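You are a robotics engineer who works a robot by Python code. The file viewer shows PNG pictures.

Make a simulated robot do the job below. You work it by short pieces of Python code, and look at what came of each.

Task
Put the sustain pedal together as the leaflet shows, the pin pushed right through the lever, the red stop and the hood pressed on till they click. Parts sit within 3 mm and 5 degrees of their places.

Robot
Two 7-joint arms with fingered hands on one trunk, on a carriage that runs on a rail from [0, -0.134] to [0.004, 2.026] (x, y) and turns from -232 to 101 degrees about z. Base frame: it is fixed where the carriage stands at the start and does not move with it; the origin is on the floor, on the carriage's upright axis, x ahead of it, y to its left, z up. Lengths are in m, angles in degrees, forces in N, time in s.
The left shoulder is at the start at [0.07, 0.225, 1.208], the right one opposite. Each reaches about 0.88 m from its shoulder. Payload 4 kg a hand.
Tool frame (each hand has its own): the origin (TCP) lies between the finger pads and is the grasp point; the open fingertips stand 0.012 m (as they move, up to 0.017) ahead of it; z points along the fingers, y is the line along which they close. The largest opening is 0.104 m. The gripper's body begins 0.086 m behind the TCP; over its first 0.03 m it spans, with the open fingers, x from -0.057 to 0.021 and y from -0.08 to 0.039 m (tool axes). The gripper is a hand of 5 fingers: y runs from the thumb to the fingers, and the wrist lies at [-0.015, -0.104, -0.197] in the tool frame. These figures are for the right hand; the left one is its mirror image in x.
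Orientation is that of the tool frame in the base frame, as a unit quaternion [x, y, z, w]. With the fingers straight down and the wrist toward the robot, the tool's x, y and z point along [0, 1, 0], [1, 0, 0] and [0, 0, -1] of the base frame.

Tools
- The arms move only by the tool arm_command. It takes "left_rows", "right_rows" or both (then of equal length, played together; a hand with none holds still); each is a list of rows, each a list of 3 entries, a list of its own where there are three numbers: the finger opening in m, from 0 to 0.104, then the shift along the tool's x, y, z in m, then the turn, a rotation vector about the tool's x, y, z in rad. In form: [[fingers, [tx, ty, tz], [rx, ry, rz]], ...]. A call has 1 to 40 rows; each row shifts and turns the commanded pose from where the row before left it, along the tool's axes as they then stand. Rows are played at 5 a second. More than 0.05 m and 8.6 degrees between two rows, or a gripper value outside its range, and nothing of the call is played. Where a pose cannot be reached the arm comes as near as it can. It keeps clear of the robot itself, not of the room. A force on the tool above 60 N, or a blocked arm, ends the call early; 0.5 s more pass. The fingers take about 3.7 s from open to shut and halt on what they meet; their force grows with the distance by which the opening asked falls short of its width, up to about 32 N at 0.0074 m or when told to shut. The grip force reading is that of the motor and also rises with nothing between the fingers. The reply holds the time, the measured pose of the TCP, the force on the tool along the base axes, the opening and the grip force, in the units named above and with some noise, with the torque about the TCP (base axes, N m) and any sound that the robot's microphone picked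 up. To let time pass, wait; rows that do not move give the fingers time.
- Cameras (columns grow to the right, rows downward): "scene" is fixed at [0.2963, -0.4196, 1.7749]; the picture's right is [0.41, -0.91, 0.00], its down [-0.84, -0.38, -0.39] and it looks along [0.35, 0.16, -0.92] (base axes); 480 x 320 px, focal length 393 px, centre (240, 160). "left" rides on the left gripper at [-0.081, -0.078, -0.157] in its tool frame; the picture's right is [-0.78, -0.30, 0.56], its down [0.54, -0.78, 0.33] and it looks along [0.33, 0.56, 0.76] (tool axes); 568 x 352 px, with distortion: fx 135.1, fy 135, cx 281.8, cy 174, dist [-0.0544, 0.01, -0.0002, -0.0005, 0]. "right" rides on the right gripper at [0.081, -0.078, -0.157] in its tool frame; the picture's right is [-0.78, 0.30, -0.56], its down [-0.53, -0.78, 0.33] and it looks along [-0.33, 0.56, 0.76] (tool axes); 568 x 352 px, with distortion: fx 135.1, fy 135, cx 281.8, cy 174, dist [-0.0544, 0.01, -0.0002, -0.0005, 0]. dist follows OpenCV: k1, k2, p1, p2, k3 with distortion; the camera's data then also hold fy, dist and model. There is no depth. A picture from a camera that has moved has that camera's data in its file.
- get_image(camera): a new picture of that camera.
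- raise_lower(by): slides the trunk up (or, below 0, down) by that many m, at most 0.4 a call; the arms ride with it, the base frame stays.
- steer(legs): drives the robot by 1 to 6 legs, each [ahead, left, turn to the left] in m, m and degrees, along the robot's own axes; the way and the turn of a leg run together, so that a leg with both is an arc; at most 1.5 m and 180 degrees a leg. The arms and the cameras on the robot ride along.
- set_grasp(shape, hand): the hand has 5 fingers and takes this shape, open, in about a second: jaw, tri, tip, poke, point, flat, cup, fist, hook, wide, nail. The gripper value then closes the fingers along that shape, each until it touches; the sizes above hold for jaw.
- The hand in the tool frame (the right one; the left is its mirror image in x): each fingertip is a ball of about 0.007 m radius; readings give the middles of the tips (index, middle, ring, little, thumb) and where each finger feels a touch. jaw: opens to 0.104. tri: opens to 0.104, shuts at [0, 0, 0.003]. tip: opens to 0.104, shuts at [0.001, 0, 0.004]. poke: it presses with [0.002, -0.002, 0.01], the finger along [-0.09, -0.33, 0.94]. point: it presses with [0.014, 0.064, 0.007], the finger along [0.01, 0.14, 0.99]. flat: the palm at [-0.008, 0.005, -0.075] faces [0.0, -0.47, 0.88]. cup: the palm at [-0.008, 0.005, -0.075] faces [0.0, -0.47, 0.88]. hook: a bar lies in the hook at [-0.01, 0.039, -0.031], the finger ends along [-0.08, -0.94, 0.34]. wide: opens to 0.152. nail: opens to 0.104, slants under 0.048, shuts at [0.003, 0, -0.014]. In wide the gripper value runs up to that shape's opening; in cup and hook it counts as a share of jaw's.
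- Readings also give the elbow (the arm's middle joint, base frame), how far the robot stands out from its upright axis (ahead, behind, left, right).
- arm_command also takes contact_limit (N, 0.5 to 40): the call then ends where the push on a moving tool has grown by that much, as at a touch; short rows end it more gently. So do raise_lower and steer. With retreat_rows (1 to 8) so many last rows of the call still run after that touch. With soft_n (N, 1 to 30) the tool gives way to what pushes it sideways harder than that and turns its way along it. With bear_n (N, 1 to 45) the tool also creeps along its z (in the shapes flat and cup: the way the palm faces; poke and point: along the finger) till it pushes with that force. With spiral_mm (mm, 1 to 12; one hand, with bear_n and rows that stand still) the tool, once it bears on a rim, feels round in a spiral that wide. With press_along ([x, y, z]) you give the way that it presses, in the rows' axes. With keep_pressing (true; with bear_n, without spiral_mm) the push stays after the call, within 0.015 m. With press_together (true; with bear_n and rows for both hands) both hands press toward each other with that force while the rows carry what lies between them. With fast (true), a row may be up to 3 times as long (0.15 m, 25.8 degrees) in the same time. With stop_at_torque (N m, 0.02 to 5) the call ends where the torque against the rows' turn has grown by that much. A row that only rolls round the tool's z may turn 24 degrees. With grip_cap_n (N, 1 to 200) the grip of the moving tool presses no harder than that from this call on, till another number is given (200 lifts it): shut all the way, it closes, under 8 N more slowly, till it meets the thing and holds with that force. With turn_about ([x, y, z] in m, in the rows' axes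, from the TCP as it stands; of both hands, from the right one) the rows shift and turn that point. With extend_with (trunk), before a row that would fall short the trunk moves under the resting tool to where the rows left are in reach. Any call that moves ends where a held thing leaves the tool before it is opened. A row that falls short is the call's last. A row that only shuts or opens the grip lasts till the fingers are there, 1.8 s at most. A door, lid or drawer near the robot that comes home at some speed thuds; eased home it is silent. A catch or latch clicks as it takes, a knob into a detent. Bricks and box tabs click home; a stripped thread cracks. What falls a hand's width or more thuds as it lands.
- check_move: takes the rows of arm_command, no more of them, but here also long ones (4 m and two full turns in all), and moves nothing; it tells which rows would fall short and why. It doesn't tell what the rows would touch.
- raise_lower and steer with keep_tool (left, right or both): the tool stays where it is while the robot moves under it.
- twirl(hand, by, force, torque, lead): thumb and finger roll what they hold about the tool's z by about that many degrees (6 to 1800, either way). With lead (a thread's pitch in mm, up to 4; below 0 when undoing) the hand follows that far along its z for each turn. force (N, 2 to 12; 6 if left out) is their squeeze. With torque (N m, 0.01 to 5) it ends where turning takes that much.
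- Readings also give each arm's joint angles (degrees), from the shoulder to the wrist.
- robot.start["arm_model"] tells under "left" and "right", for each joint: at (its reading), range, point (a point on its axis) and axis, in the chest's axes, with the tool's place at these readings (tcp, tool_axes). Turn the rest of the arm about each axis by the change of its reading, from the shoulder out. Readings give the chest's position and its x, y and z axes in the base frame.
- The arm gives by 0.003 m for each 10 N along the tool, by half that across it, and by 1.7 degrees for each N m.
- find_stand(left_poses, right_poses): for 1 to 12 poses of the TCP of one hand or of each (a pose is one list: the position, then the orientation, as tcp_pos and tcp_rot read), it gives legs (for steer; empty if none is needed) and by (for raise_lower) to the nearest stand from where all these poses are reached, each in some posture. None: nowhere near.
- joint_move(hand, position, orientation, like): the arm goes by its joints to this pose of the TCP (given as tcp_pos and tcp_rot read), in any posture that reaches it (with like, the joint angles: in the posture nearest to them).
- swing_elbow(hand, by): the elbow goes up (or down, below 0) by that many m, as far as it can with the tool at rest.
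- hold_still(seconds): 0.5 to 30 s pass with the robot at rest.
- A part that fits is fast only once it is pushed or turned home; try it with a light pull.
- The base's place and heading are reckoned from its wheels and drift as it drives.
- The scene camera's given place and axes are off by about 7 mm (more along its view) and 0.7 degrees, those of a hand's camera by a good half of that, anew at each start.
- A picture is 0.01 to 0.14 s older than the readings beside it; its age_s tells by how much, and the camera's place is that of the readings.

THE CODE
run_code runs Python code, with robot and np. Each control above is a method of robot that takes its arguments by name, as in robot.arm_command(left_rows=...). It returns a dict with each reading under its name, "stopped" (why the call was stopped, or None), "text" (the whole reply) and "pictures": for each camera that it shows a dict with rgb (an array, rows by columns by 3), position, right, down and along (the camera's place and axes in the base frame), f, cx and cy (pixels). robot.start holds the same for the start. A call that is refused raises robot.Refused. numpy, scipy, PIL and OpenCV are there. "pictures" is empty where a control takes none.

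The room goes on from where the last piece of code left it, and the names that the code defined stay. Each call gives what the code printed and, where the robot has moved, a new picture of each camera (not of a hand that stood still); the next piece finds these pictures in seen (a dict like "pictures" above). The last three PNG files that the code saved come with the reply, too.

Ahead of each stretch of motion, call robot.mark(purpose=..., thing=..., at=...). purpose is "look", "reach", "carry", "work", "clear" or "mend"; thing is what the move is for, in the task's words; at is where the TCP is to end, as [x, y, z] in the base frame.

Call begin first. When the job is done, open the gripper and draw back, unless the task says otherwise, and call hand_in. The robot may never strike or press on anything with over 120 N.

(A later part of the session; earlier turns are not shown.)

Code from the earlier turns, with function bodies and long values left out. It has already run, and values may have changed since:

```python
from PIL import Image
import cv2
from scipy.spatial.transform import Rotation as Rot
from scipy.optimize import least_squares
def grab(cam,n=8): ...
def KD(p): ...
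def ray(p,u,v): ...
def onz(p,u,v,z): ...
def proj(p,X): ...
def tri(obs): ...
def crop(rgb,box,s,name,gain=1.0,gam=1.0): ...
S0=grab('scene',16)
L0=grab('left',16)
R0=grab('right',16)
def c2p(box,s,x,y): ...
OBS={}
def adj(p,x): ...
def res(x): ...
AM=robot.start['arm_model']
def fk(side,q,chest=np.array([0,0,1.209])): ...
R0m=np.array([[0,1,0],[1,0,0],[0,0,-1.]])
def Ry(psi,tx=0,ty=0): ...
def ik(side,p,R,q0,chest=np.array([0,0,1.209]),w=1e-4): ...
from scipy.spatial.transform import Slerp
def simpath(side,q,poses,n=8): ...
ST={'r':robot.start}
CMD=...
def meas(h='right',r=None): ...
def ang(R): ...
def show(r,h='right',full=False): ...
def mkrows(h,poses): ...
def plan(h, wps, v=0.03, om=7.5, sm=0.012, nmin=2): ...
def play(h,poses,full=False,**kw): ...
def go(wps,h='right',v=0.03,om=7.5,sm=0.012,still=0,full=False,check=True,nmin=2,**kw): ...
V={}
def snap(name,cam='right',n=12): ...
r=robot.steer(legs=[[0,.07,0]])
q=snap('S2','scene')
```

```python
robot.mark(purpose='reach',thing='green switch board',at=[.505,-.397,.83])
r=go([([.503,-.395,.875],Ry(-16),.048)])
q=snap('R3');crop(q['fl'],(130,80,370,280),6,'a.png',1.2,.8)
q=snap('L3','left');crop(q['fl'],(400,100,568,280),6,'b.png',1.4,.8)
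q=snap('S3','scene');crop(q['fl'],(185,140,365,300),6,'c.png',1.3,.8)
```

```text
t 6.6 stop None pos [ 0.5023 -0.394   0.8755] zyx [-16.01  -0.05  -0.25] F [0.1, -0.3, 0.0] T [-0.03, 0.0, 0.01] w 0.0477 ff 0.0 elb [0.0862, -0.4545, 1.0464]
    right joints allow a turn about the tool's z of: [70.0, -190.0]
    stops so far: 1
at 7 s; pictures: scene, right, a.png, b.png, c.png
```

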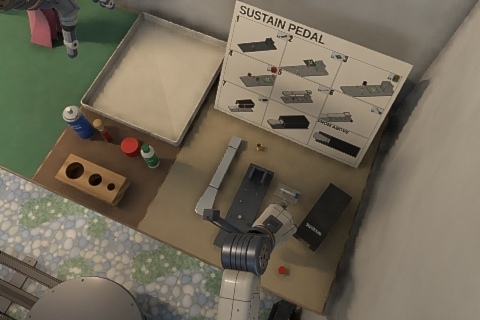

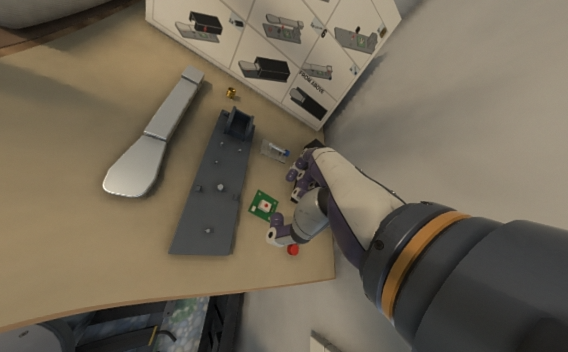

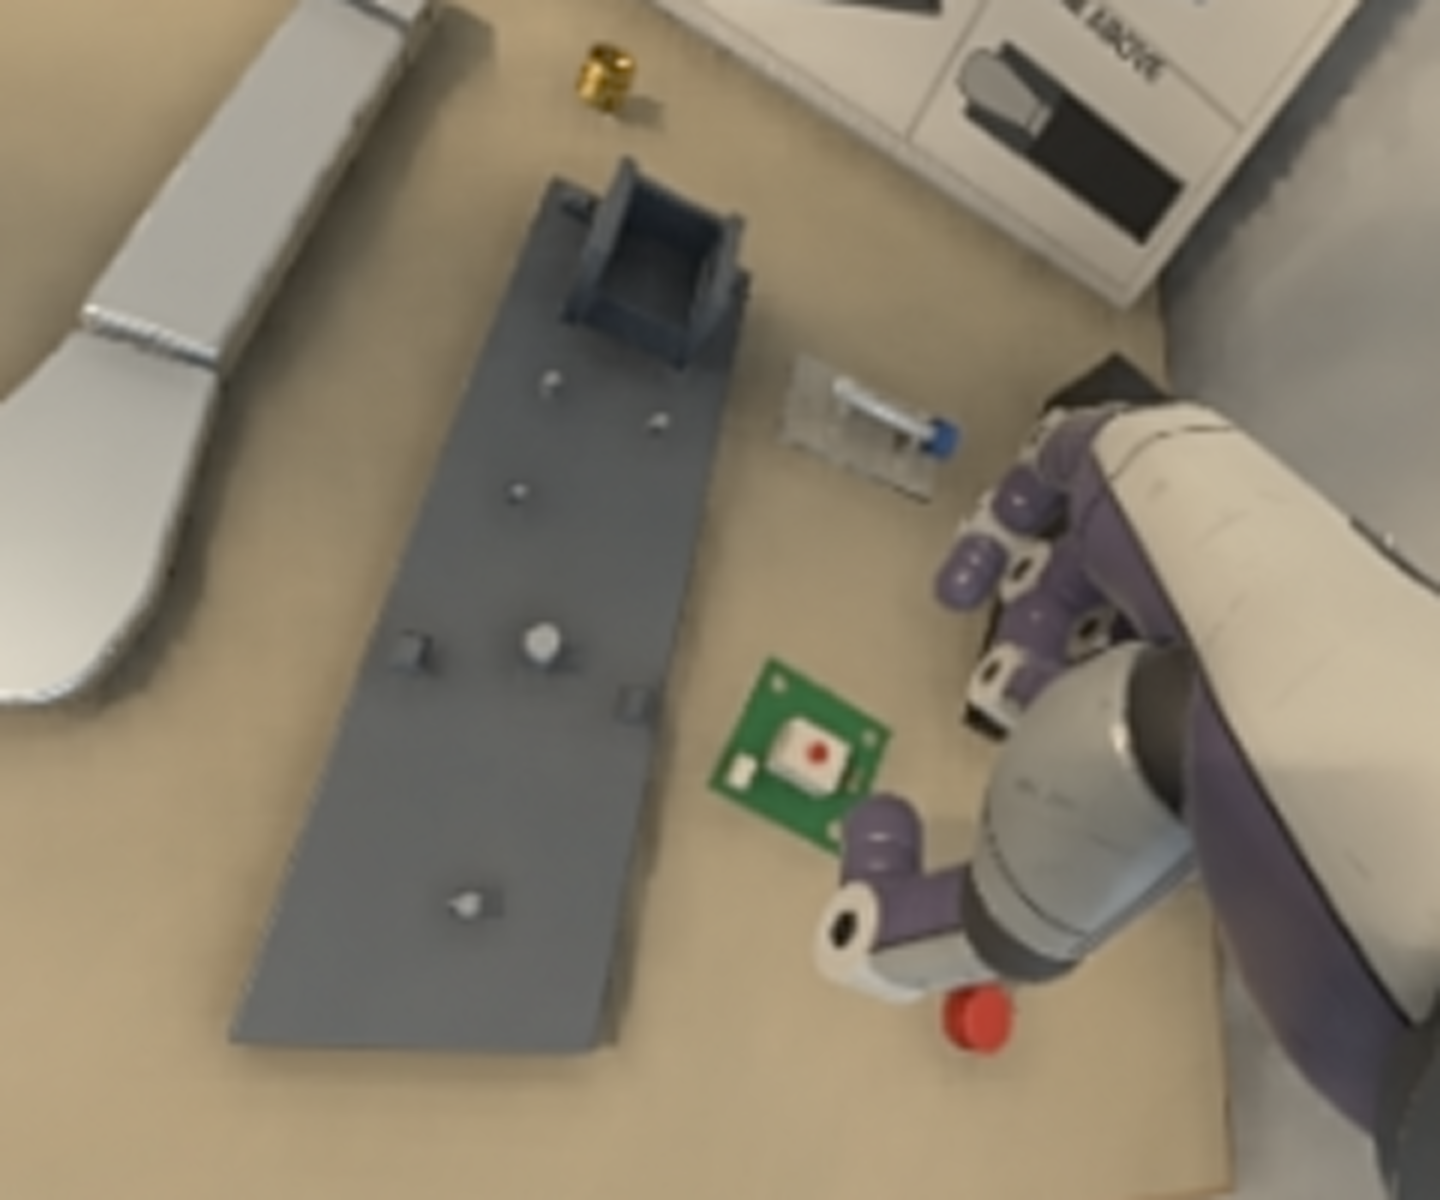

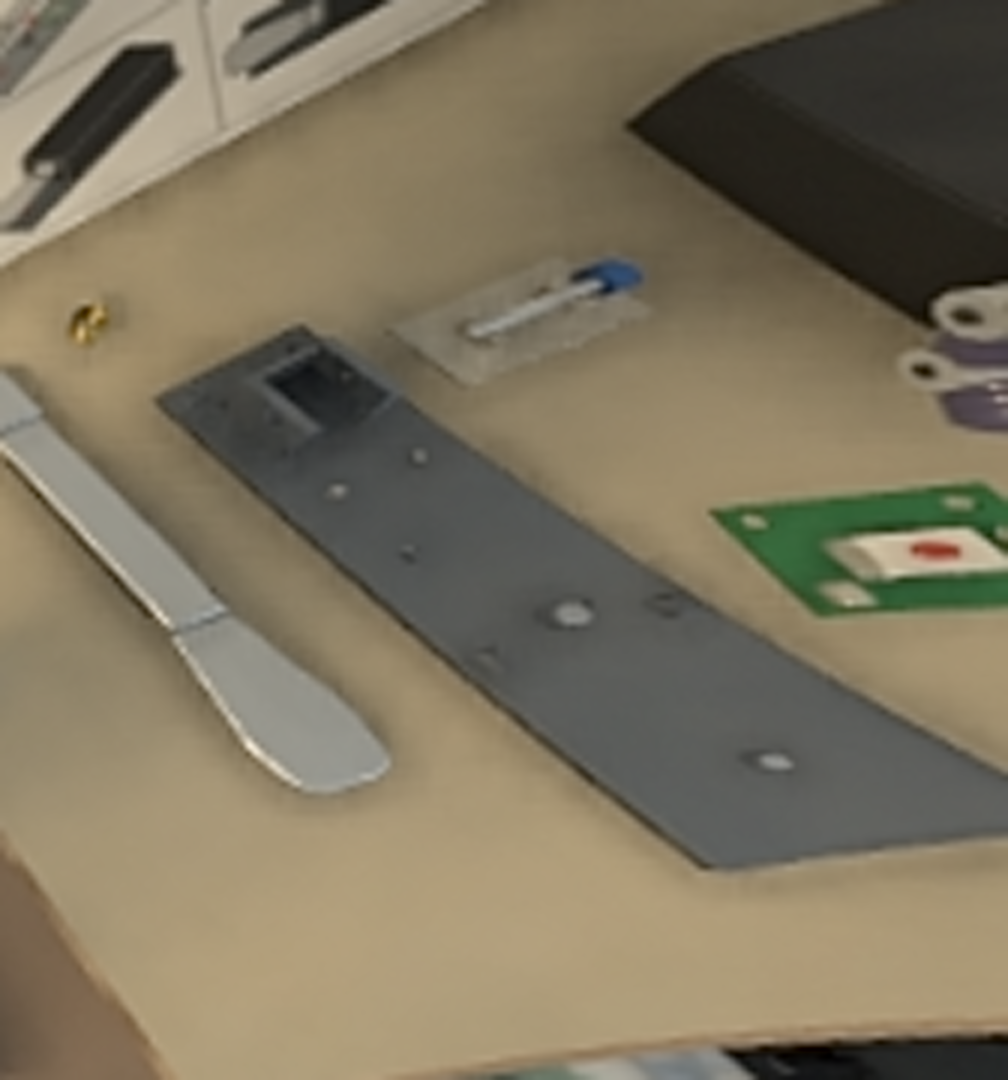

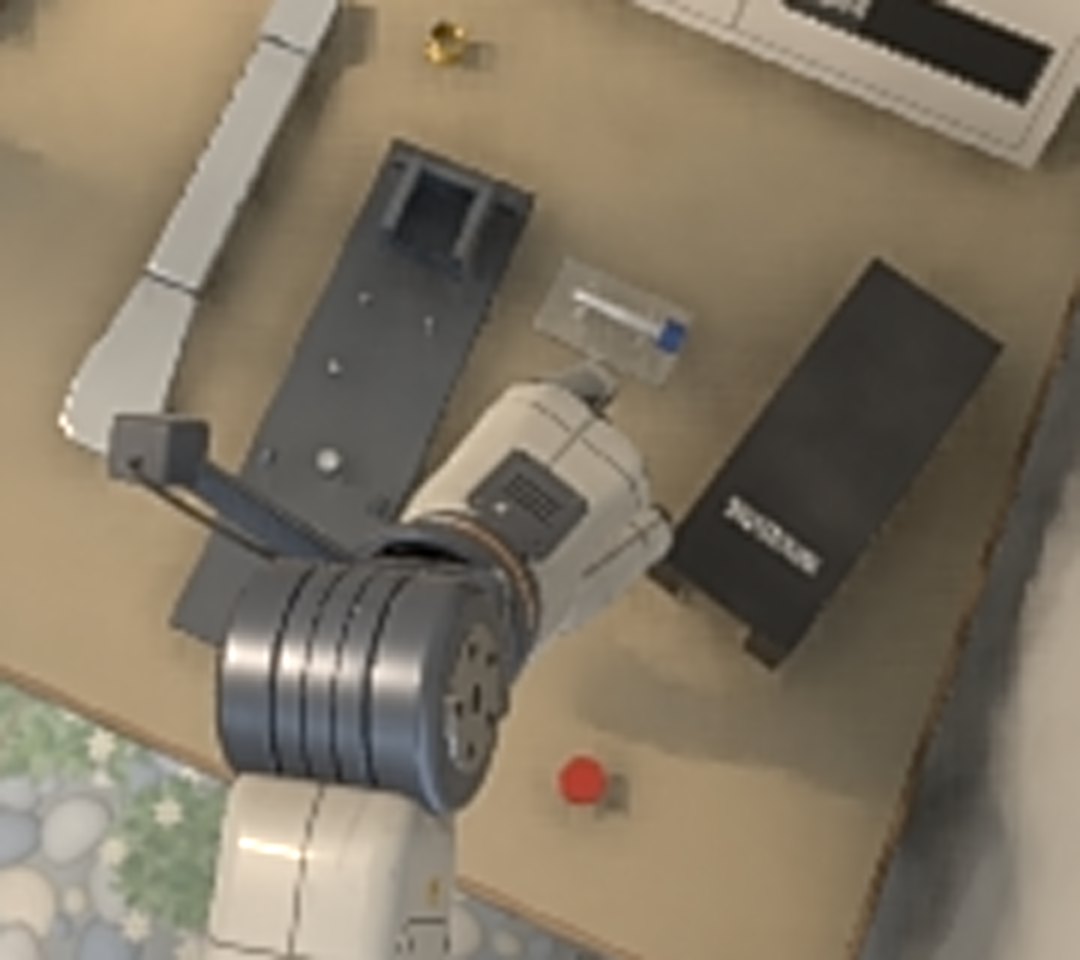

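```python
from scipy.ndimage import map_coordinates, gaussian_filter1d
from scipy.spatial import ConvexHull
PAR={};PRI={}
def par(n,v,s,mu=None):
    PAR[n]=np.array(v,float);PRI[n]=(np.array(v if mu is None else mu,float),np.ones(len(v))*np.array(s,float))
for c in('left','right'):par('m_'+c,np.zeros(8),[.003]*3+[.006]*3+[.4,.4])
par('m_scene',np.zeros(8),[.006,.006,.01]+[.01]*3+[.01,.01])
par('odo',np.zeros(3),[.0007,.001,.001])
PRE={'R0','R1','L0'}
def rv(x):
    return cv2.Rodrigues(np.array(x,float))[0]
def cam(n,P=PAR):
    q=V[n]
    if 'Rm' not in q:
        M=np.stack([q['right'],q['down'],q['along']],1);u,_,vt=np.linalg.svd(M);q['Rm']=u@vt
    if 'v_'+n not in PAR: par('v_'+n,np.zeros(6),[.0002]*3+[.0006]*3)
    m=P['m_'+q['cam']];v=P['v_'+n]
    c=q['position']+q['Rm']@m[:3]+v[:3];R=rv(v[3:])@q['Rm']@rv(m[3:6])
    if n in PRE:
        o=P['odo'];Z=rv([0,0,o[2]]);c=Z@c+[o[0],o[1],0];R=Z@R
    return c,R,m[6:8]/q['f']
def n2p(n,x):
    q=V[n];D=q.get('dist',np.zeros(5));a,b=x[:,0],x[:,1];r=a*a+b*b;k=1+D[0]*r+D[1]*r*r
    return np.stack([q['cx']+q['f']*(a*k+2*D[2]*a*b+D[3]*(r+2*a*a)),q['cy']+q.get('fy',q['f'])*(b*k+D[2]*(r+2*b*b)+2*D[3]*a*b)],1)
def p2n(n,uv):
    K,D=KD(V[n]);return cv2.undistortPointsIter(np.array(uv,float).reshape(-1,1,2),K,D,None,None,(3,200,1e-10))[:,0]
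def pn(C,X):
    Y=(np.atleast_2d(X)-C[0])@C[1];return Y[:,:2]/Y[:,2:]+C[2]
def pj(n,X): return n2p(n,pn(cam(n),X))
def ry(n,uv):
    C=cam(n);d=C[1]@np.r_[p2n(n,uv)[0]-C[2],1];return C[0],d/np.linalg.norm(d)
def oz(n,uv,z,ax=2):
    c,d=ry(n,uv);return c+d*(z-c[ax])/d[ax]
def tr(obs):
    A=np.zeros((3,3));b=np.zeros(3);X=None
    for it in range(2):
        A=np.zeros((3,3));b=np.zeros(3)
        for n,uv in obs:
            c,d=ry(n,uv);w=1 if X is None else (V[n]['f']/np.linalg.norm(X-c))**2
            M=(np.eye(3)-np.outer(d,d))*w;A+=M;b+=M@c
        X=np.linalg.solve(A,b)
    return X.round(4),[(n,)+tuple((pj(n,X)[0]-uv).round(1).tolist()) for n,uv in obs]
MOD={};EDG={};PTS={};BALL={}
def place(loc,x,y,yaw,z=0):
    c,s=np.cos(yaw),np.sin(yaw);loc=np.array(loc,float)
    return np.stack([x+c*loc[:,0]-s*loc[:,1],y+s*loc[:,0]+c*loc[:,1],z+loc[:,2]],1)
def box(x0,x1,y0,y1,z0,z1): return [[x,y,z] for z in(z0,z1) for x,y in((x0,y0),(x1,y0),(x1,y1),(x0,y1))]
def cyl(r,z0,z1,n=24): return [[r*np.cos(a),r*np.sin(a),z] for z in(z0,z1) for a in np.arange(n)*2*np.pi/n]
def samp(im,uv): return np.stack([map_coordinates(im[...,c],[uv[...,1],uv[...,0]],order=1,mode='nearest') for c in range(3)],-1)
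def findedge(n,uv,nr,rng,test=None,thr=8):
    ts=np.arange(-rng-2,rng+2.01,.125);pr=samp(V[n]['fl'],uv[None]+ts[:,None]*nr[None])
    g=np.linalg.norm(gaussian_filter1d(pr,4,axis=0,order=1),axis=1)*8
    ok=np.abs(ts)<=rng;i=np.argmax(g*ok)
    if g[i]<thr or abs(ts[i])>=rng-.01:return None
    a,b=pr[i-13],pr[i+13]
    if test and not test(a,b):return None
    d=b-a;f=(pr[i-13:i+14]-a)@d/(d@d)
    t=ts[i+13]-np.trapezoid(f,dx=.125)
    return uv+t*nr
def measure(o,n,rng=2,test=None,step=1.5,mask=None,edges=None,thr=8):
    X=MOD[o](PAR,n);C=cam(n);x=pn(C,X);out=[]
    if edges is None:
        h=ConvexHull(x).vertices;edges=list(zip(h,np.roll(h,-1)))
    acc=0
    for i,j in edges:
        L=np.linalg.norm(np.diff(n2p(n,x[[i,j]]),axis=0))
        if L>6: tt=np.linspace(1.8/L,1-1.8/L,int(min(25,max(2,(L-3.6)/step))))
        else:
            acc+=L
            if acc<step*.7: continue
            acc=0;tt=[.5] if L<3 else [.3,.7]
        for t in tt:
            a=n2p(n,np.array([x[i]+(x[j]-x[i])*t,x[i]+(x[j]-x[i])*(t+.01)]));uv=a[0];d=a[1]-a[0];d/=np.linalg.norm(d);nr=np.array([d[1],-d[0]])
            H_,W_=V[n]['fl'].shape[:2]
            if not(4<uv[0]<W_-5 and 4<uv[1]<H_-5):continue
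            if mask and not mask(uv):continue
            e=findedge(n,uv,nr,rng,test,thr)
            if e is not None:out.append((i,j,e))
    if out: EDG[(o,n)]=(np.array([a[0] for a in out]),np.array([a[1] for a in out]),p2n(n,[a[2] for a in out]),np.array([a[2] for a in out]))
    else: EDG.pop((o,n),None)
    return len(out)
def eres(o,n,P,C=None):
    i,j,x,_=EDG[(o,n)];y=pn(C or cam(n,P),MOD[o](P,n));a=y[i];d=y[j]-a;d/=np.linalg.norm(d,axis=1)[:,None]+1e-12
    return ((x-a)[:,0]*d[:,1]-(x-a)[:,1]*d[:,0])*V[n]['f']
def solve(free,keys=None,pts=True,sig=.25,verb=True):
    keys=list(EDG) if keys is None else [k for k in keys if k in EDG]
    for n in V:cam(n)
    off=np.cumsum([0]+[len(PAR[f]) for f in free]);sc=np.concatenate([PRI[f][1] for f in free]);mu=np.concatenate([PRI[f][0] for f in free])
    def rob(r): return np.sign(r)*np.sqrt(4*np.log1p(r*r/4))
    def f(z):
        x=mu+z*sc;P=dict(PAR)
        for k,a in enumerate(free):P[a]=x[off[k]:off[k+1]]
        Cs={}
        def gc(n):
            if n not in Cs:Cs[n]=cam(n,P)
            return Cs[n]
        r=[z]+[rob(eres(o,n,P,gc(n))/sig) for o,n in keys]
        for k,(fn,obs) in PTS.items():
            if pts is True or (pts and k in pts):
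                for n,xn,s in obs:r.append(rob((pn(gc(n),fn(P,n))[0]-xn)*V[n]['f']/s))
        return np.concatenate(r)
    s=least_squares(f,(np.concatenate([PAR[a] for a in free])-mu)/sc,max_nfev=25,diff_step=None)
    x=mu+s.x*sc;sd=np.sqrt(np.diag(np.linalg.inv(s.jac.T@s.jac)))*sc
    for k,a in enumerate(free):
        PAR[a]=x[off[k]:off[k+1]]
        if verb and not a.startswith('v_'):print(a,PAR[a].round(4),'+-',sd[off[k]:off[k+1]].round(4))
    return s
def over(n,boxx,s,name,objs=(),pts=(),gain=1.2,gam=.8,wire=()):
    crop(V[n]['fl'],boxx,s,name,gain,gam);im=np.array(Image.open(name))
    T=lambda uv:np.round(((np.array(uv)-boxx[:2]+.5)*s-.5)*16).astype(np.int32)
    for o in objs:
        x=pn(cam(n),MOD[o](PAR,n) if isinstance(o,str) else o);h=ConvexHull(x).vertices
        xx=np.concatenate([np.linspace(x[i],x[j],8) for i,j in zip(h,np.roll(h,-1))])
        cv2.polylines(im,[T(n2p(n,xx))],True,(0,255,255),1,cv2.LINE_AA,4)
        if isinstance(o,str) and (o,n) in EDG:
            for e in EDG[(o,n)][3]:cv2.circle(im,tuple(T(e).tolist()),24,(255,0,255),-1,cv2.LINE_AA,4)
    for w in wire: cv2.polylines(im,[T(pj(n,w))],False,(255,255,0),1,cv2.LINE_AA,4)
    for X in pts:cv2.circle(im,tuple(T(pj(n,X)[0]).tolist()),40,(255,0,0),1,cv2.LINE_AA,4)
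    Image.fromarray(im).save(name)
np.set_printoptions(suppress=True,linewidth=160)
par('zt',[.824],.01)
par('base',[.5457,-.3194,0.004,.229,.067,.005],[.01,.01,.05,.01,.01,.003])
MOD['base']=lambda P,n:(lambda b:place(box(-b[3]/2,b[3]/2,-b[4]/2,b[4]/2,0,b[5]),b[0],b[1],b[2],P['zt'][0]))(P['base'])
par('pcb',[.5058,-.398,np.radians(-16.6),.041,.045,.002],[.01,.01,.1,.005,.005,.001])
MOD['pcb']=lambda P,n:(lambda b:place(box(-b[3]/2,b[3]/2,-b[4]/2,b[4]/2,0,b[5]),b[0],b[1],b[2],P['zt'][0]))(P['pcb'])
def addpt(k,obs,s=.4):
    X,e=tr(obs);par('p_'+k,X,.05);PTS[k]=(lambda P,n,k=k:P['p_'+k],[(n,p2n(n,uv)[0],s) for n,uv in obs])
nm={id(S0):'S0',id(L0):'L0',id(R0):'R0'}
b1=((90,40),6);b2=((110,50),6);b3=((130,80),6);bl3=((400,100),6)
EX={'stud':[(640,918),(713,917),(467,904),(774,762)],'boss':[(707,774),(761,779),(542,641),(572,613)],'btn':[(887,872),(914,866),(818,752),(936,551)],
'pegFL':[(738,617),(774,636),(551,380),(338,490)],'pegFR':[(806,650),(834,657),(660,421),(419,456)],'pegNL':[(704,688),(753,692),(519,490),(407,553)],
'lfBL':[(503,145),(546,179),None,None],'lfBR':[(1224,595),(1183,585),(1126,311),None],'pinhead':[(1019,679),(1017,674),(941,437),(608,275)],
'baseNL':[(497,969),(593,966),(229,1040),(705,866)],'baseFL':[(759,486),(782,502),(555,176),(156,400)],'pcbA':[(870,812),(893,808),(772,655),(709,511)],'pcbB':[(955,873),(968,863),(892,731),(981,482)],'pcbD':[(811,883),(847,878),(709,785),(818,617)]}
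for k in ['stud','boss','btn','pegFL','pegFR','pegNL','lfBL','lfBR','pinhead','baseNL','baseFL','pcbA','pcbB','pcbD','lfTL','lfTR','hole3','hole2','matc']:
    obs=[(nm[id(p)],(u,v)) for p,u,v in OBS[k]]+[(n,c2p(*b,*c)) for n,b,c in zip(('R1','R2','R3','L3'),(b1,b2,b3,bl3),EX.get(k,[])) if c]
    addpt(k,obs)
VS=['S0','L0','R0','R1','R2','R3','L3']
solve(['m_left','m_right','m_scene','odo']+['v_'+n for n in VS]+['p_'+k for k in PTS]);
```

```text
m_left [ 0.0019  0.0027  0.002  -0.0102 -0.001   0.0019 -0.0595 -0.1098] +- [0.0024 0.0023 0.0023 0.0038 0.0037 0.0037 0.3795 0.3652]
m_right [ 0.0015 -0.0022 -0.0012 -0.0042  0.0081  0.004  -0.2523 -0.3313] +- [0.0023 0.0022 0.0021 0.003  0.003  0.0037 0.329  0.3377]
m_scene [-0.001   0.0007 -0.0092 -0.0027  0.0002  0.006  -0.     -0.    ] +- [0.0042 0.0044 0.0034 0.0046 0.0045 0.0038 0.01   0.01  ]
odo [-0.0001  0.0006  0.0002] +- [0.0004 0.0006 0.0008]
p_stud [ 0.4548 -0.3194  0.8374] +- [0.0021 0.0022 0.0028]
p_boss [ 0.5116 -0.3194  0.8431] +- [0.0021 0.0021 0.0028]
p_btn [ 0.501  -0.396   0.8376] +- [0.0021 0.0022 0.0029]
p_pegFL [ 0.5835 -0.3045  0.8362] +- [0.0021 0.0021 0.0028]
p_pegFR [ 0.5828 -0.3342  0.8385] +- [0.0021 0.0022 0.0028]
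p_pegNL [ 0.5505 -0.3051  0.8342] +- [0.0021 0.0021 0.0029]
p_lfBL [ 0.7683 -0.1281  0.8287] +- [0.0032 0.0025 0.0035]
p_lfBR [ 0.7557 -0.5451  0.831 ] +- [0.0026 0.0027 0.0033]
p_pinhead [ 0.6181 -0.4281  0.8407] +- [0.0022 0.0023 0.0029]
p_baseNL [ 0.4279 -0.2861  0.8255] +- [0.0022 0.0022 0.0028]
p_baseFL [ 0.6577 -0.2868  0.8295] +- [0.0023 0.0022 0.0029]
p_pcbA [ 0.5291 -0.3833  0.8253] +- [0.0021 0.0022 0.0029]
p_pcbB [ 0.5156 -0.4265  0.8263] +- [0.0021 0.0023 0.0029]
p_pcbD [ 0.4897 -0.3709  0.8252] +- [0.0021 0.0022 0.0029]
p_lfTL [ 0.9151 -0.1341  1.0897] +- [0.0052 0.0026 0.0049]
p_lfTR [ 0.898  -0.5494  1.0935] +- [0.0043 0.0029 0.0037]
p_hole3 [ 0.4483 -0.0002  0.8617] +- [0.0025 0.0029 0.0034]
p_hole2 [0.4477 0.0471 0.8599] +- [0.0026 0.0032 0.0035]
p_matc [ 0.3893 -0.0963  0.821 ] +- [0.0024 0.0026 0.0033]
at 7 s; pictures: none, as the robot has not moved
```

```python
PAR['base'][:2]=[.5428,-.3198];PAR['pcb'][:2]=[.5028,-.3988];PAR['zt'][0]=.8235
tan=lambda c:c[0]>c[2]*1.2 and c[0]>c[1] and c[0]<c[1]*1.4
grey=lambda c:abs(c[0]-c[2])<.2*c[2]+3
green=lambda c:c[1]>c[0]*1.15
def tips(P,n):
    rd=V[n]['rd'];p,R=toolpose(n);return p+np.array(rd['right_fingertips'])@R.T
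# nominal mount from the given camera data
ms=[]
for n in ['R0','R1','R2','R3']:
    p,R=meas('right',V[n]['rd']);cam(n);ms.append(np.r_[R.T@(V[n]['position']-p),Rot.from_matrix(R.T@V[n]['Rm']).as_rotvec()])
print(np.round(ms,4));MN=np.mean(ms,0)
def toolpose(n):
    if V[n]['cam']!='right':return meas('right',V[n]['rd'])
    cam(n);R=V[n]['Rm']@rv(MN[3:]).T;return V[n]['position']-R@MN[:3],R
for it in range(2):
    for n in VS:
        print(n,measure('base',n,2,lambda a,b:grey(a) and tan(b)),measure('pcb',n,2,lambda a,b:green(a) and tan(b)),end='; ')
    s=solve(['m_left','m_right','m_scene','odo','zt','base','pcb']+['v_'+n for n in VS]+['p_'+k for k in PTS],verb=it)
print({k:round(float(np.std(eres(*k,PAR))),2) for k in EDG})
def ball(c,r=.007):
    k=np.arange(300)+.5;ph=np.arccos(1-2*k/300);th=np.pi*(1+5**.5)*k
    return c+r*np.stack([np.cos(th)*np.sin(ph),np.sin(th)*np.sin(ph),np.cos(ph)],1)
T=tips(PAR,'R3')
over('R3',(240,150,320,250),13,'a.png',['pcb']+[ball(t) for t in T])
over('R3',(150,80,310,270),7,'b.png',['pcb','base'])
```

```text
[[ 0.0809 -0.0765 -0.1571 -0.6722  0.6701  2.5069]
 [ 0.0818 -0.0782 -0.1578 -0.6738  0.6737  2.5076]
 [ 0.0805 -0.0783 -0.1571 -0.6729  0.6727  2.5056]
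 [ 0.0803 -0.0771 -0.1581 -0.6719  0.6708  2.5041]]
S0 80 25; L0 83 57; R0 64 14; R1 66 29; R2 68 24; R3 76 41; L3 77 49; S0 77 26; L0 83 60; R0 64 15; R1 68 30; R2 69 25; R3 71 40; L3 77 47; m_left [ 0.0023  0.0025  0.0009 -0.0135 -0.0057  0.001  -0.2074  0.6205] +- [0.0022 0.0022 0.0021 0.0029 0.0026 0.0031 0.3368 0.2867]
m_right [ 0.0015 -0.0038  0.0002 -0.0045  0.0066  0.0048 -0.4902 -0.8135] +- [0.002  0.0019 0.0019 0.0023 0.0023 0.0029 0.2601 0.2537]
m_scene [-0.004  -0.0005 -0.0132 -0.0026  0.0047  0.0062  0.     -0.    ] +- [0.0039 0.004  0.0026 0.004  0.0039 0.0033 0.01   0.01  ]
odo [ 0.0001  0.0004 -0.0003] +- [0.0004 0.0005 0.0006]
zt [0.8209] +- [0.0023]
base [ 0.5444 -0.3209 -0.0009  0.2333  0.0693  0.0066] +- [0.0018 0.0018 0.003  0.0006 0.0002 0.0004]
pcb [ 0.5042 -0.4002 -0.2947  0.0418  0.0457  0.0022] +- [0.0018 0.0017 0.0045 0.0002 0.0002 0.0004]
p_stud [ 0.4561 -0.3199  0.8361] +- [0.0018 0.0018 0.0025]
p_boss [ 0.513  -0.32    0.8415] +- [0.0018 0.0018 0.0025]
p_btn [ 0.5026 -0.3972  0.835 ] +- [0.0018 0.0018 0.0025]
p_pegFL [ 0.5854 -0.3052  0.8343] +- [0.0019 0.0018 0.0025]
p_pegFR [ 0.5848 -0.3351  0.8362] +- [0.0019 0.0018 0.0025]
p_pegNL [ 0.5522 -0.3057  0.8324] +- [0.0018 0.0018 0.0025]
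p_lfBL [ 0.7721 -0.1278  0.8258] +- [0.0028 0.0023 0.003 ]
p_lfBR [ 0.7603 -0.5484  0.8264] +- [0.0022 0.0021 0.0027]
p_pinhead [ 0.6209 -0.4299  0.8373] +- [0.0019 0.0018 0.0025]
p_baseNL [ 0.429  -0.2865  0.8248] +- [0.0019 0.0019 0.0025]
p_baseFL [ 0.6602 -0.2874  0.8272] +- [0.002  0.0018 0.0025]
p_pcbA [ 0.5309 -0.3845  0.8225] +- [0.0018 0.0018 0.0025]
p_pcbB [ 0.5173 -0.4281  0.8231] +- [0.0018 0.0018 0.0025]
p_pcbD [ 0.4911 -0.3719  0.8228] +- [0.0018 0.0018 0.0025]
p_lfTL [ 0.9179 -0.1342  1.0908] +- [0.0046 0.0023 0.0043]
p_lfTR [ 0.9053 -0.5523  1.0902] +- [0.0034 0.0023 0.0032]
p_hole3 [ 0.4493 -0.0008  0.8622] +- [0.0022 0.0025 0.0029]
p_hole2 [0.4488 0.0465 0.8604] +- [0.0023 0.0027 0.0029]
p_matc [ 0.3903 -0.0969  0.8215] +- [0.0021 0.0023 0.0028]
{('base', 'S0'): 0.38, ('pcb', 'S0'): 0.18, ('base', 'L0'): 0.19, ('pcb', 'L0'): 0.19, ('base', 'R0'): 0.43, ('pcb', 'R0'): 0.24, ('base', 'R1'): 0.21, ('pcb', 'R1'): 0.25, ('base', 'R2'): 0.22, ('pcb', 'R2'): 0.2, ('base', 'R3'): 0.36, ('pcb', 'R3'): 0.11, ('base', 'L3'): 0.16, ('pcb', 'L3'): 0.13}
at 7 s; pictures: a.png, b.png
```

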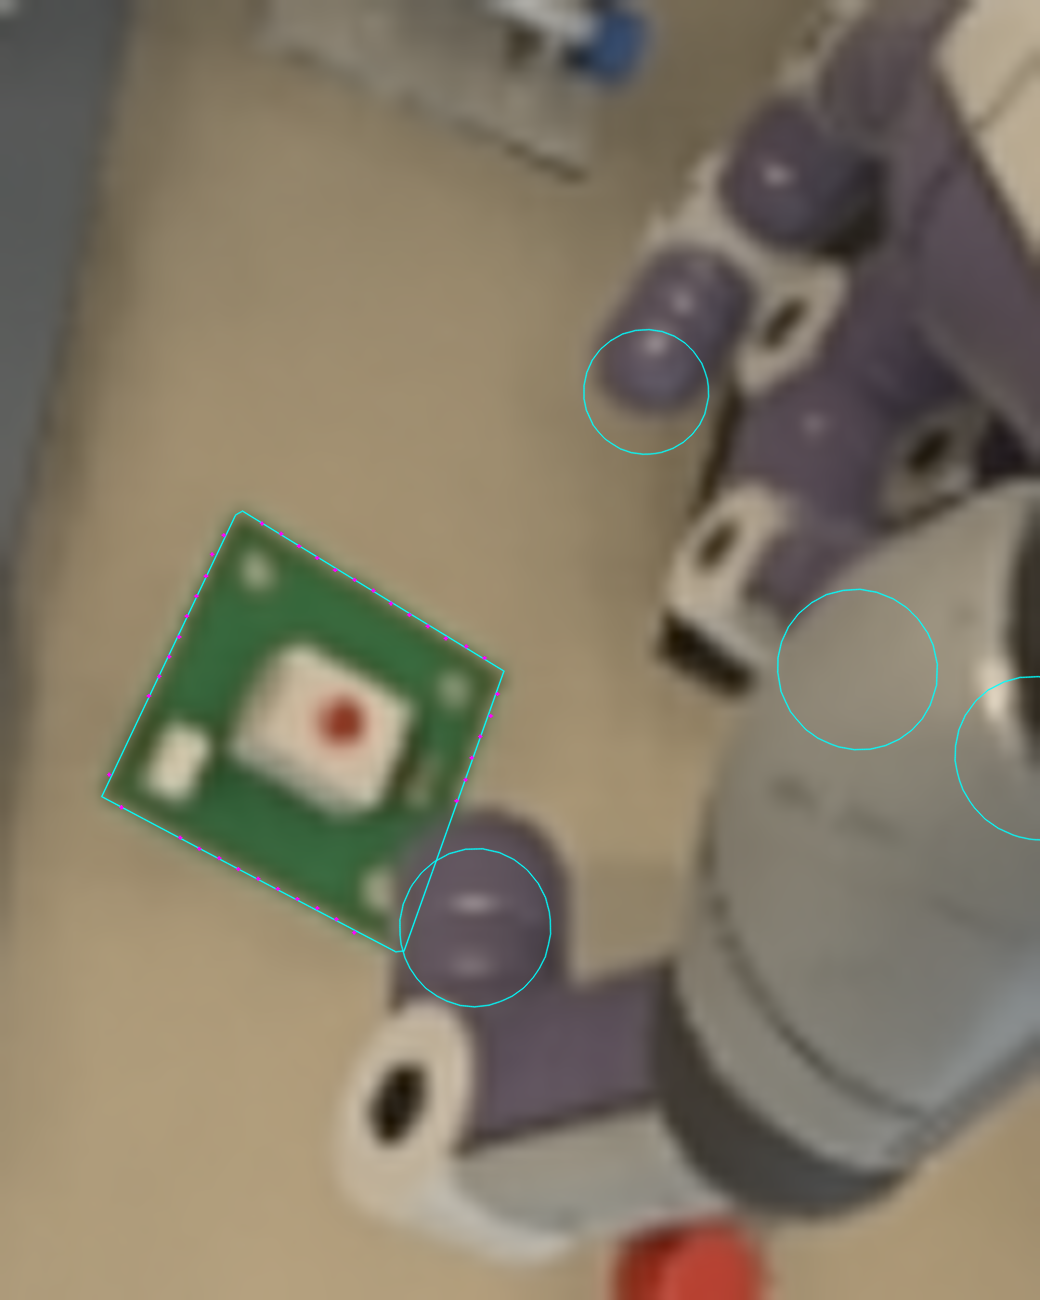

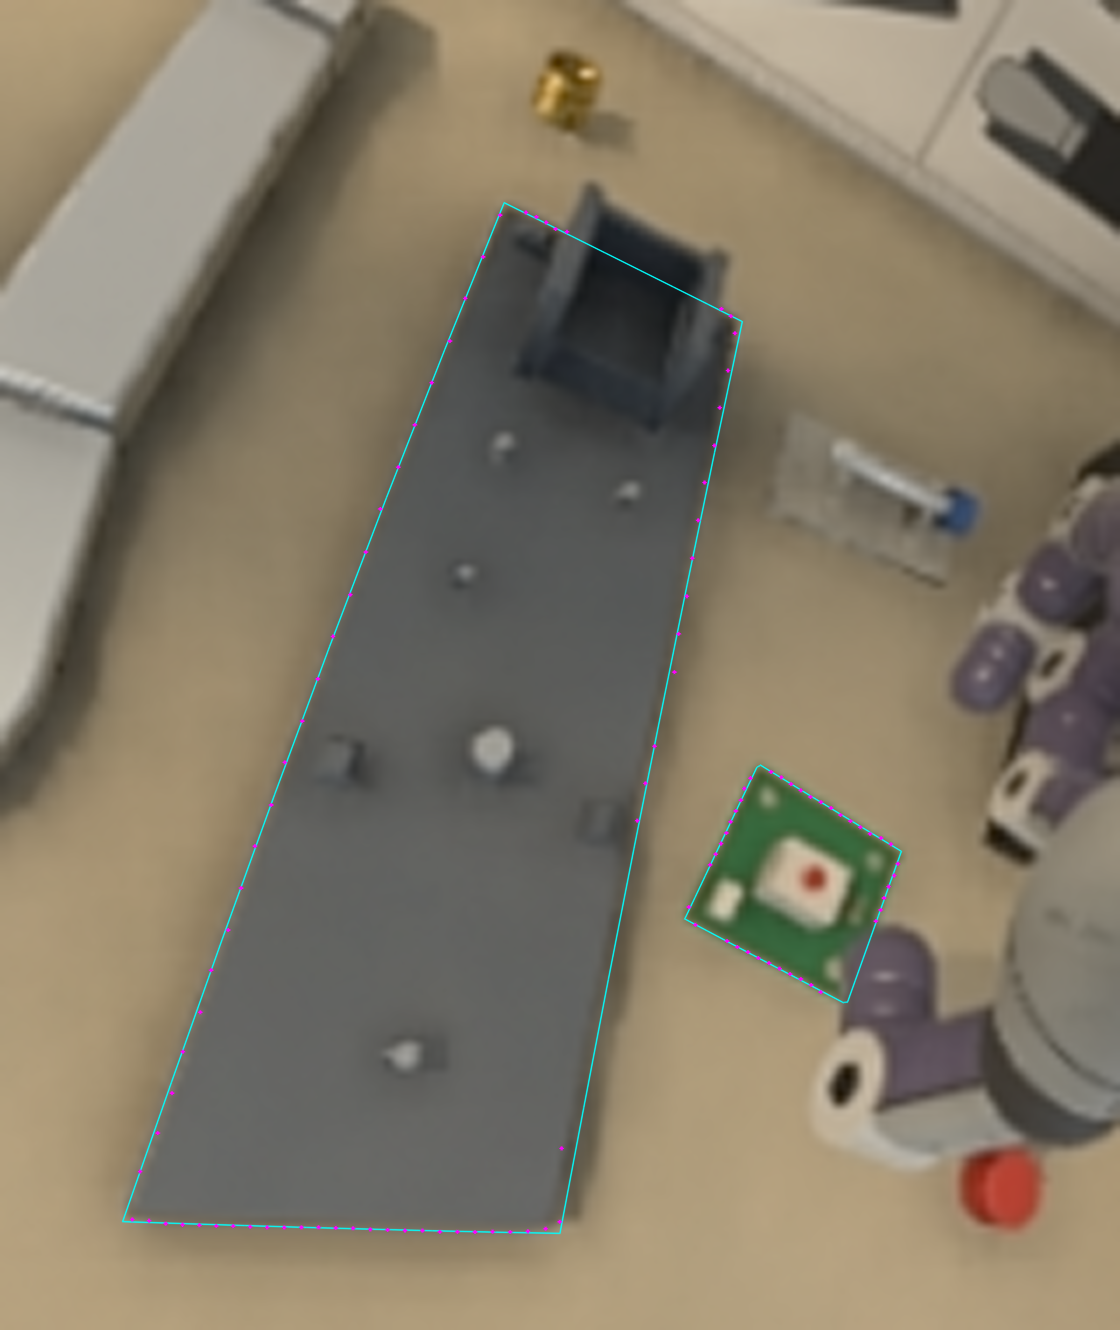

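```python
MN[:3]=[.081,-.078,-.157]
def hemi(n,c,r):
    # silhouette circle of a ball
    C=V[n]['position'];d=c-C;L=np.linalg.norm(d);d/=L;u=np.cross(V[n]['down'],d);u/=np.linalg.norm(u);w=np.cross(d,u)
    a=np.arange(36)*2*np.pi/36;return c+r*1.003*(np.outer(np.cos(a),u)+np.outer(np.sin(a),w))
par('rt',[.0064,.008],.001)
def tipm(k,j):
    def f(P,n):
        q=V[n]
        if 'tips' not in q:q['tips']=tips(P,n)
        v=P['v_'+n];c=q['position']+v[:3]+rv(v[3:])@(q['tips'][k]-q['position'])
        if n in PRE:o=P['odo'];c=rv([0,0,o[2]])@c+[o[0],o[1],0]
        return hemi(n,c,P['rt'][j])
    return f
MOD['idx']=tipm(0,0);MOD['thb']=tipm(4,1)
PAR['m_right'][:3]=[0.001,0.0,0]
def within(n,o,dirn,deg):
    c=pj(n,MOD[o](PAR,n)).mean(0);d=np.array(dirn)/np.linalg.norm(dirn)
    return lambda uv:(uv-c)@d/np.linalg.norm(uv-c)>np.cos(np.radians(deg))
print(measure('idx','R3',2,mask=within('R3','idx',[-.4,1],85),step=1),measure('thb','R3',2,mask=within('R3','thb',[0,-1],88),step=1))
over('R3',(255,150,320,250),12,'a.png',['idx','thb'])
over('R0',(245,140,320,260),10,'b.png',['idx','thb'])
```

```text
15 17
at 7 s; pictures: a.png, b.png
```

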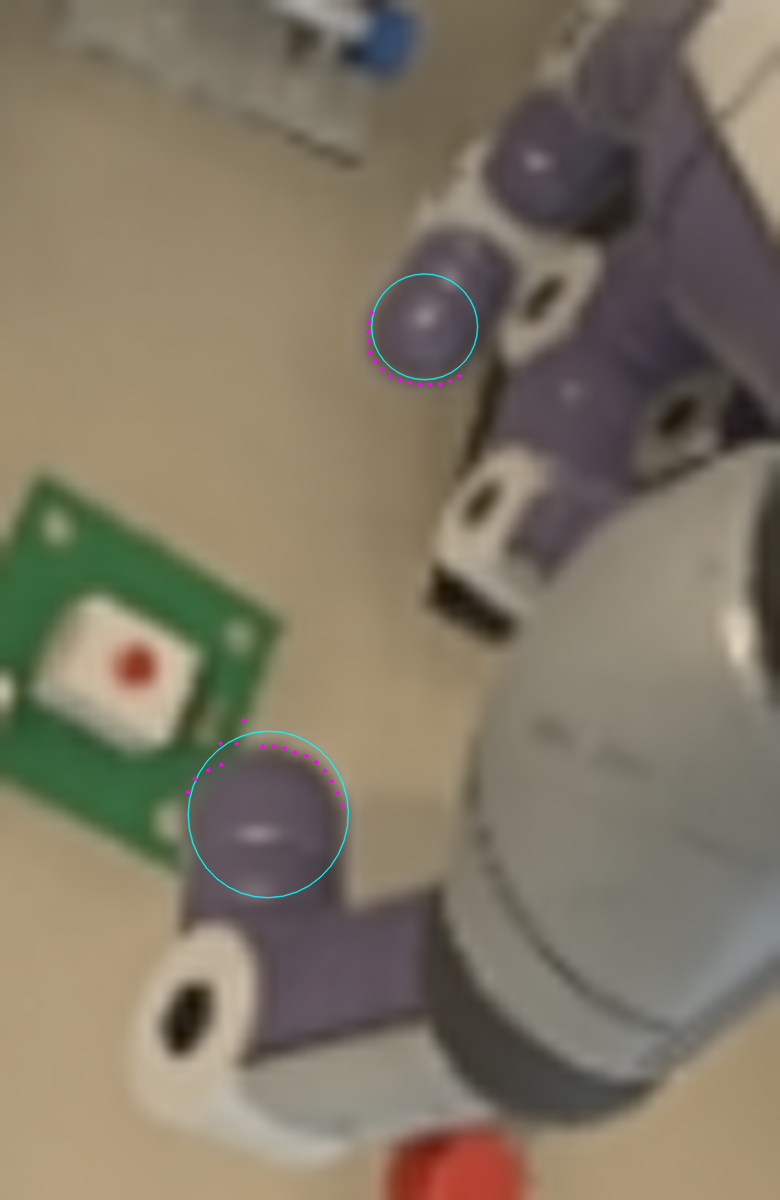

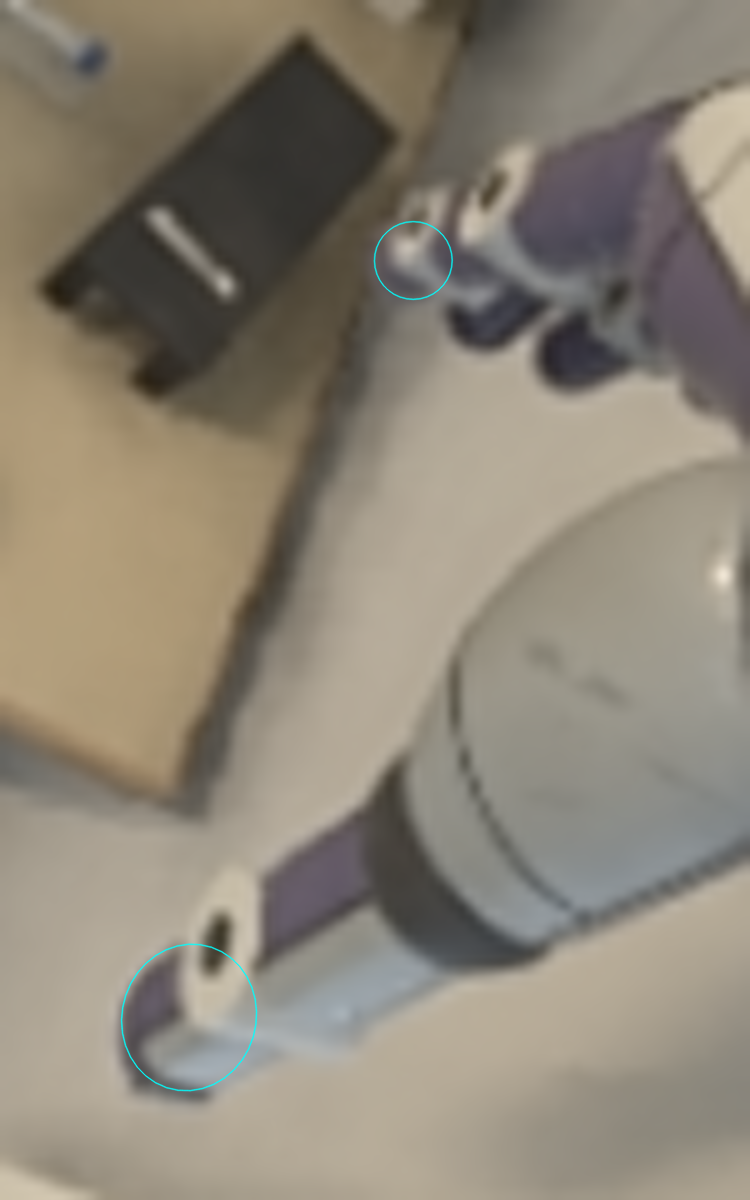

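```python
EDG.pop(('thb','R3'))
PRI['m_right'][0][6:]=-.25;PRI['m_left'][0][6:]=-.25
for it in range(2):
    measure('idx','R3',2,mask=within('R3','idx',[-.4,1],85),step=1);measure('thb','R2',2,mask=within('R2','thb',[0,-1],88),step=1);measure('thb','R0',2,mask=within('R0','thb',[-1,0],50),step=1)
    s=solve(['m_left','m_right','m_scene','odo','zt','base','pcb','rt']+['v_'+n for n in VS]+['p_'+k for k in PTS],verb=it)
for n in VS:print(n,PAR['v_'+n].round(4))
par('sw',[0,0,.016,.02,.008],[.003,.003,.004,.004,.004])
MOD['sw']=lambda P,n:(lambda b,s:place(box(s[0]-s[2]/2,s[0]+s[2]/2,s[1]-s[3]/2,s[1]+s[3]/2,b[5],b[5]+s[4]),b[0],b[1],b[2],P['zt'][0]))(P['pcb'],P['sw'])
PAR['sw'][:2]=[-.002,.002]
for it in range(3):
    for n in VS:measure('sw',n,1.5,lambda a,b:not green(a) and green(b))
    solve(['sw'],[('sw',n) for n in VS],pts=False,verb=it==2)
over('R3',(245,185,285,228),22,'a.png',['pcb','sw'])
over('L0',(475,188,528,220),22,'b.png',['pcb','sw'],gain=1.4)
```

```text
m_left [ 0.0049  0.0024  0.0016 -0.0135 -0.0055  0.0026 -0.5304  0.4052] +- [0.0016 0.0019 0.0015 0.0025 0.0025 0.0027 0.3286 0.2815]
m_right [ 0.0013 -0.0007  0.0029 -0.0046  0.0045  0.0058 -0.6487 -0.9843] +- [0.0003 0.0004 0.0007 0.0022 0.0021 0.0022 0.2554 0.25  ]
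m_scene [-0.0017  0.0006 -0.0118 -0.0049  0.0038  0.0075  0.     -0.    ] +- [0.0037 0.0039 0.0021 0.0039 0.0037 0.0026 0.01   0.01  ]
odo [-0.0001  0.0004 -0.0002] +- [0.0004 0.0004 0.0006]
zt [0.8174] +- [0.0009]
base [ 0.5427 -0.323  -0.0019  0.2333  0.0693  0.0066] +- [0.0004 0.0005 0.0023 0.0006 0.0002 0.0004]
pcb [ 0.5024 -0.4023 -0.2957  0.0419  0.0457  0.002 ] +- [0.0003 0.0005 0.004  0.0002 0.0002 0.0004]
rt [0.0067 0.0078] +- [0.0002 0.0001]
p_stud [ 0.4543 -0.3219  0.8327] +- [0.0004 0.0006 0.0013]
p_boss [ 0.5113 -0.3221  0.838 ] +- [0.0005 0.0006 0.0013]
p_btn [ 0.5008 -0.3994  0.8315] +- [0.0004 0.0008 0.0013]
p_pegFL [ 0.5838 -0.3073  0.8309] +- [0.0007 0.0006 0.0014]
p_pegFR [ 0.5831 -0.3372  0.8328] +- [0.0007 0.0006 0.0013]
p_pegNL [ 0.5505 -0.3077  0.829 ] +- [0.0006 0.0006 0.0014]
p_lfBL [ 0.7701 -0.1301  0.8231] +- [0.002  0.0012 0.0022]
p_lfBR [ 0.7584 -0.551   0.8226] +- [0.0014 0.0013 0.0017]
p_pinhead [ 0.6191 -0.4322  0.8337] +- [0.0008 0.0009 0.0013]
p_baseNL [ 0.4273 -0.2884  0.8214] +- [0.0004 0.0006 0.0013]
p_baseFL [ 0.6585 -0.2896  0.8238] +- [0.001  0.0007 0.0014]
p_pcbA [ 0.5291 -0.3866  0.819 ] +- [0.0005 0.0007 0.0014]
p_pcbB [ 0.5155 -0.4302  0.8196] +- [0.0005 0.0009 0.0013]
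p_pcbD [ 0.4894 -0.374   0.8193] +- [0.0004 0.0007 0.0013]
p_lfTL [ 0.9168 -0.1367  1.0874] +- [0.0042 0.0017 0.004 ]
p_lfTR [ 0.9047 -0.5552  1.0858] +- [0.0031 0.0017 0.0024]
p_hole3 [ 0.4479 -0.0024  0.8594] +- [0.0011 0.0014 0.002 ]
p_hole2 [0.4473 0.0449 0.8579] +- [0.0011 0.0016 0.002 ]
p_matc [ 0.3886 -0.0985  0.8184] +- [0.0009 0.0011 0.0019]
S0 [-0.  0.  0. -0.  0. -0.]
L0 [ 0.0002 -0.0001 -0.0001 -0.0003 -0.0012  0.0003]
R0 [-0.      0.0001  0.      0.0003  0.0001  0.0003]
R1 [-0.0002  0.     -0.0001  0.0001  0.0007 -0.0001]
R2 [ 0.0002 -0.0001  0.0002 -0.0003 -0.0009  0.0003]
R3 [ 0.0001 -0.     -0.     -0.0001  0.0001 -0.0004]
L3 [-0.0002  0.0001  0.0001  0.0004  0.0013 -0.0002]
sw [-0.002   0.0021  0.0139  0.0172  0.0109] +- [0.0001 0.0001 0.0002 0.0002 0.0004]
at 7 s; pictures: a.png, b.png
```

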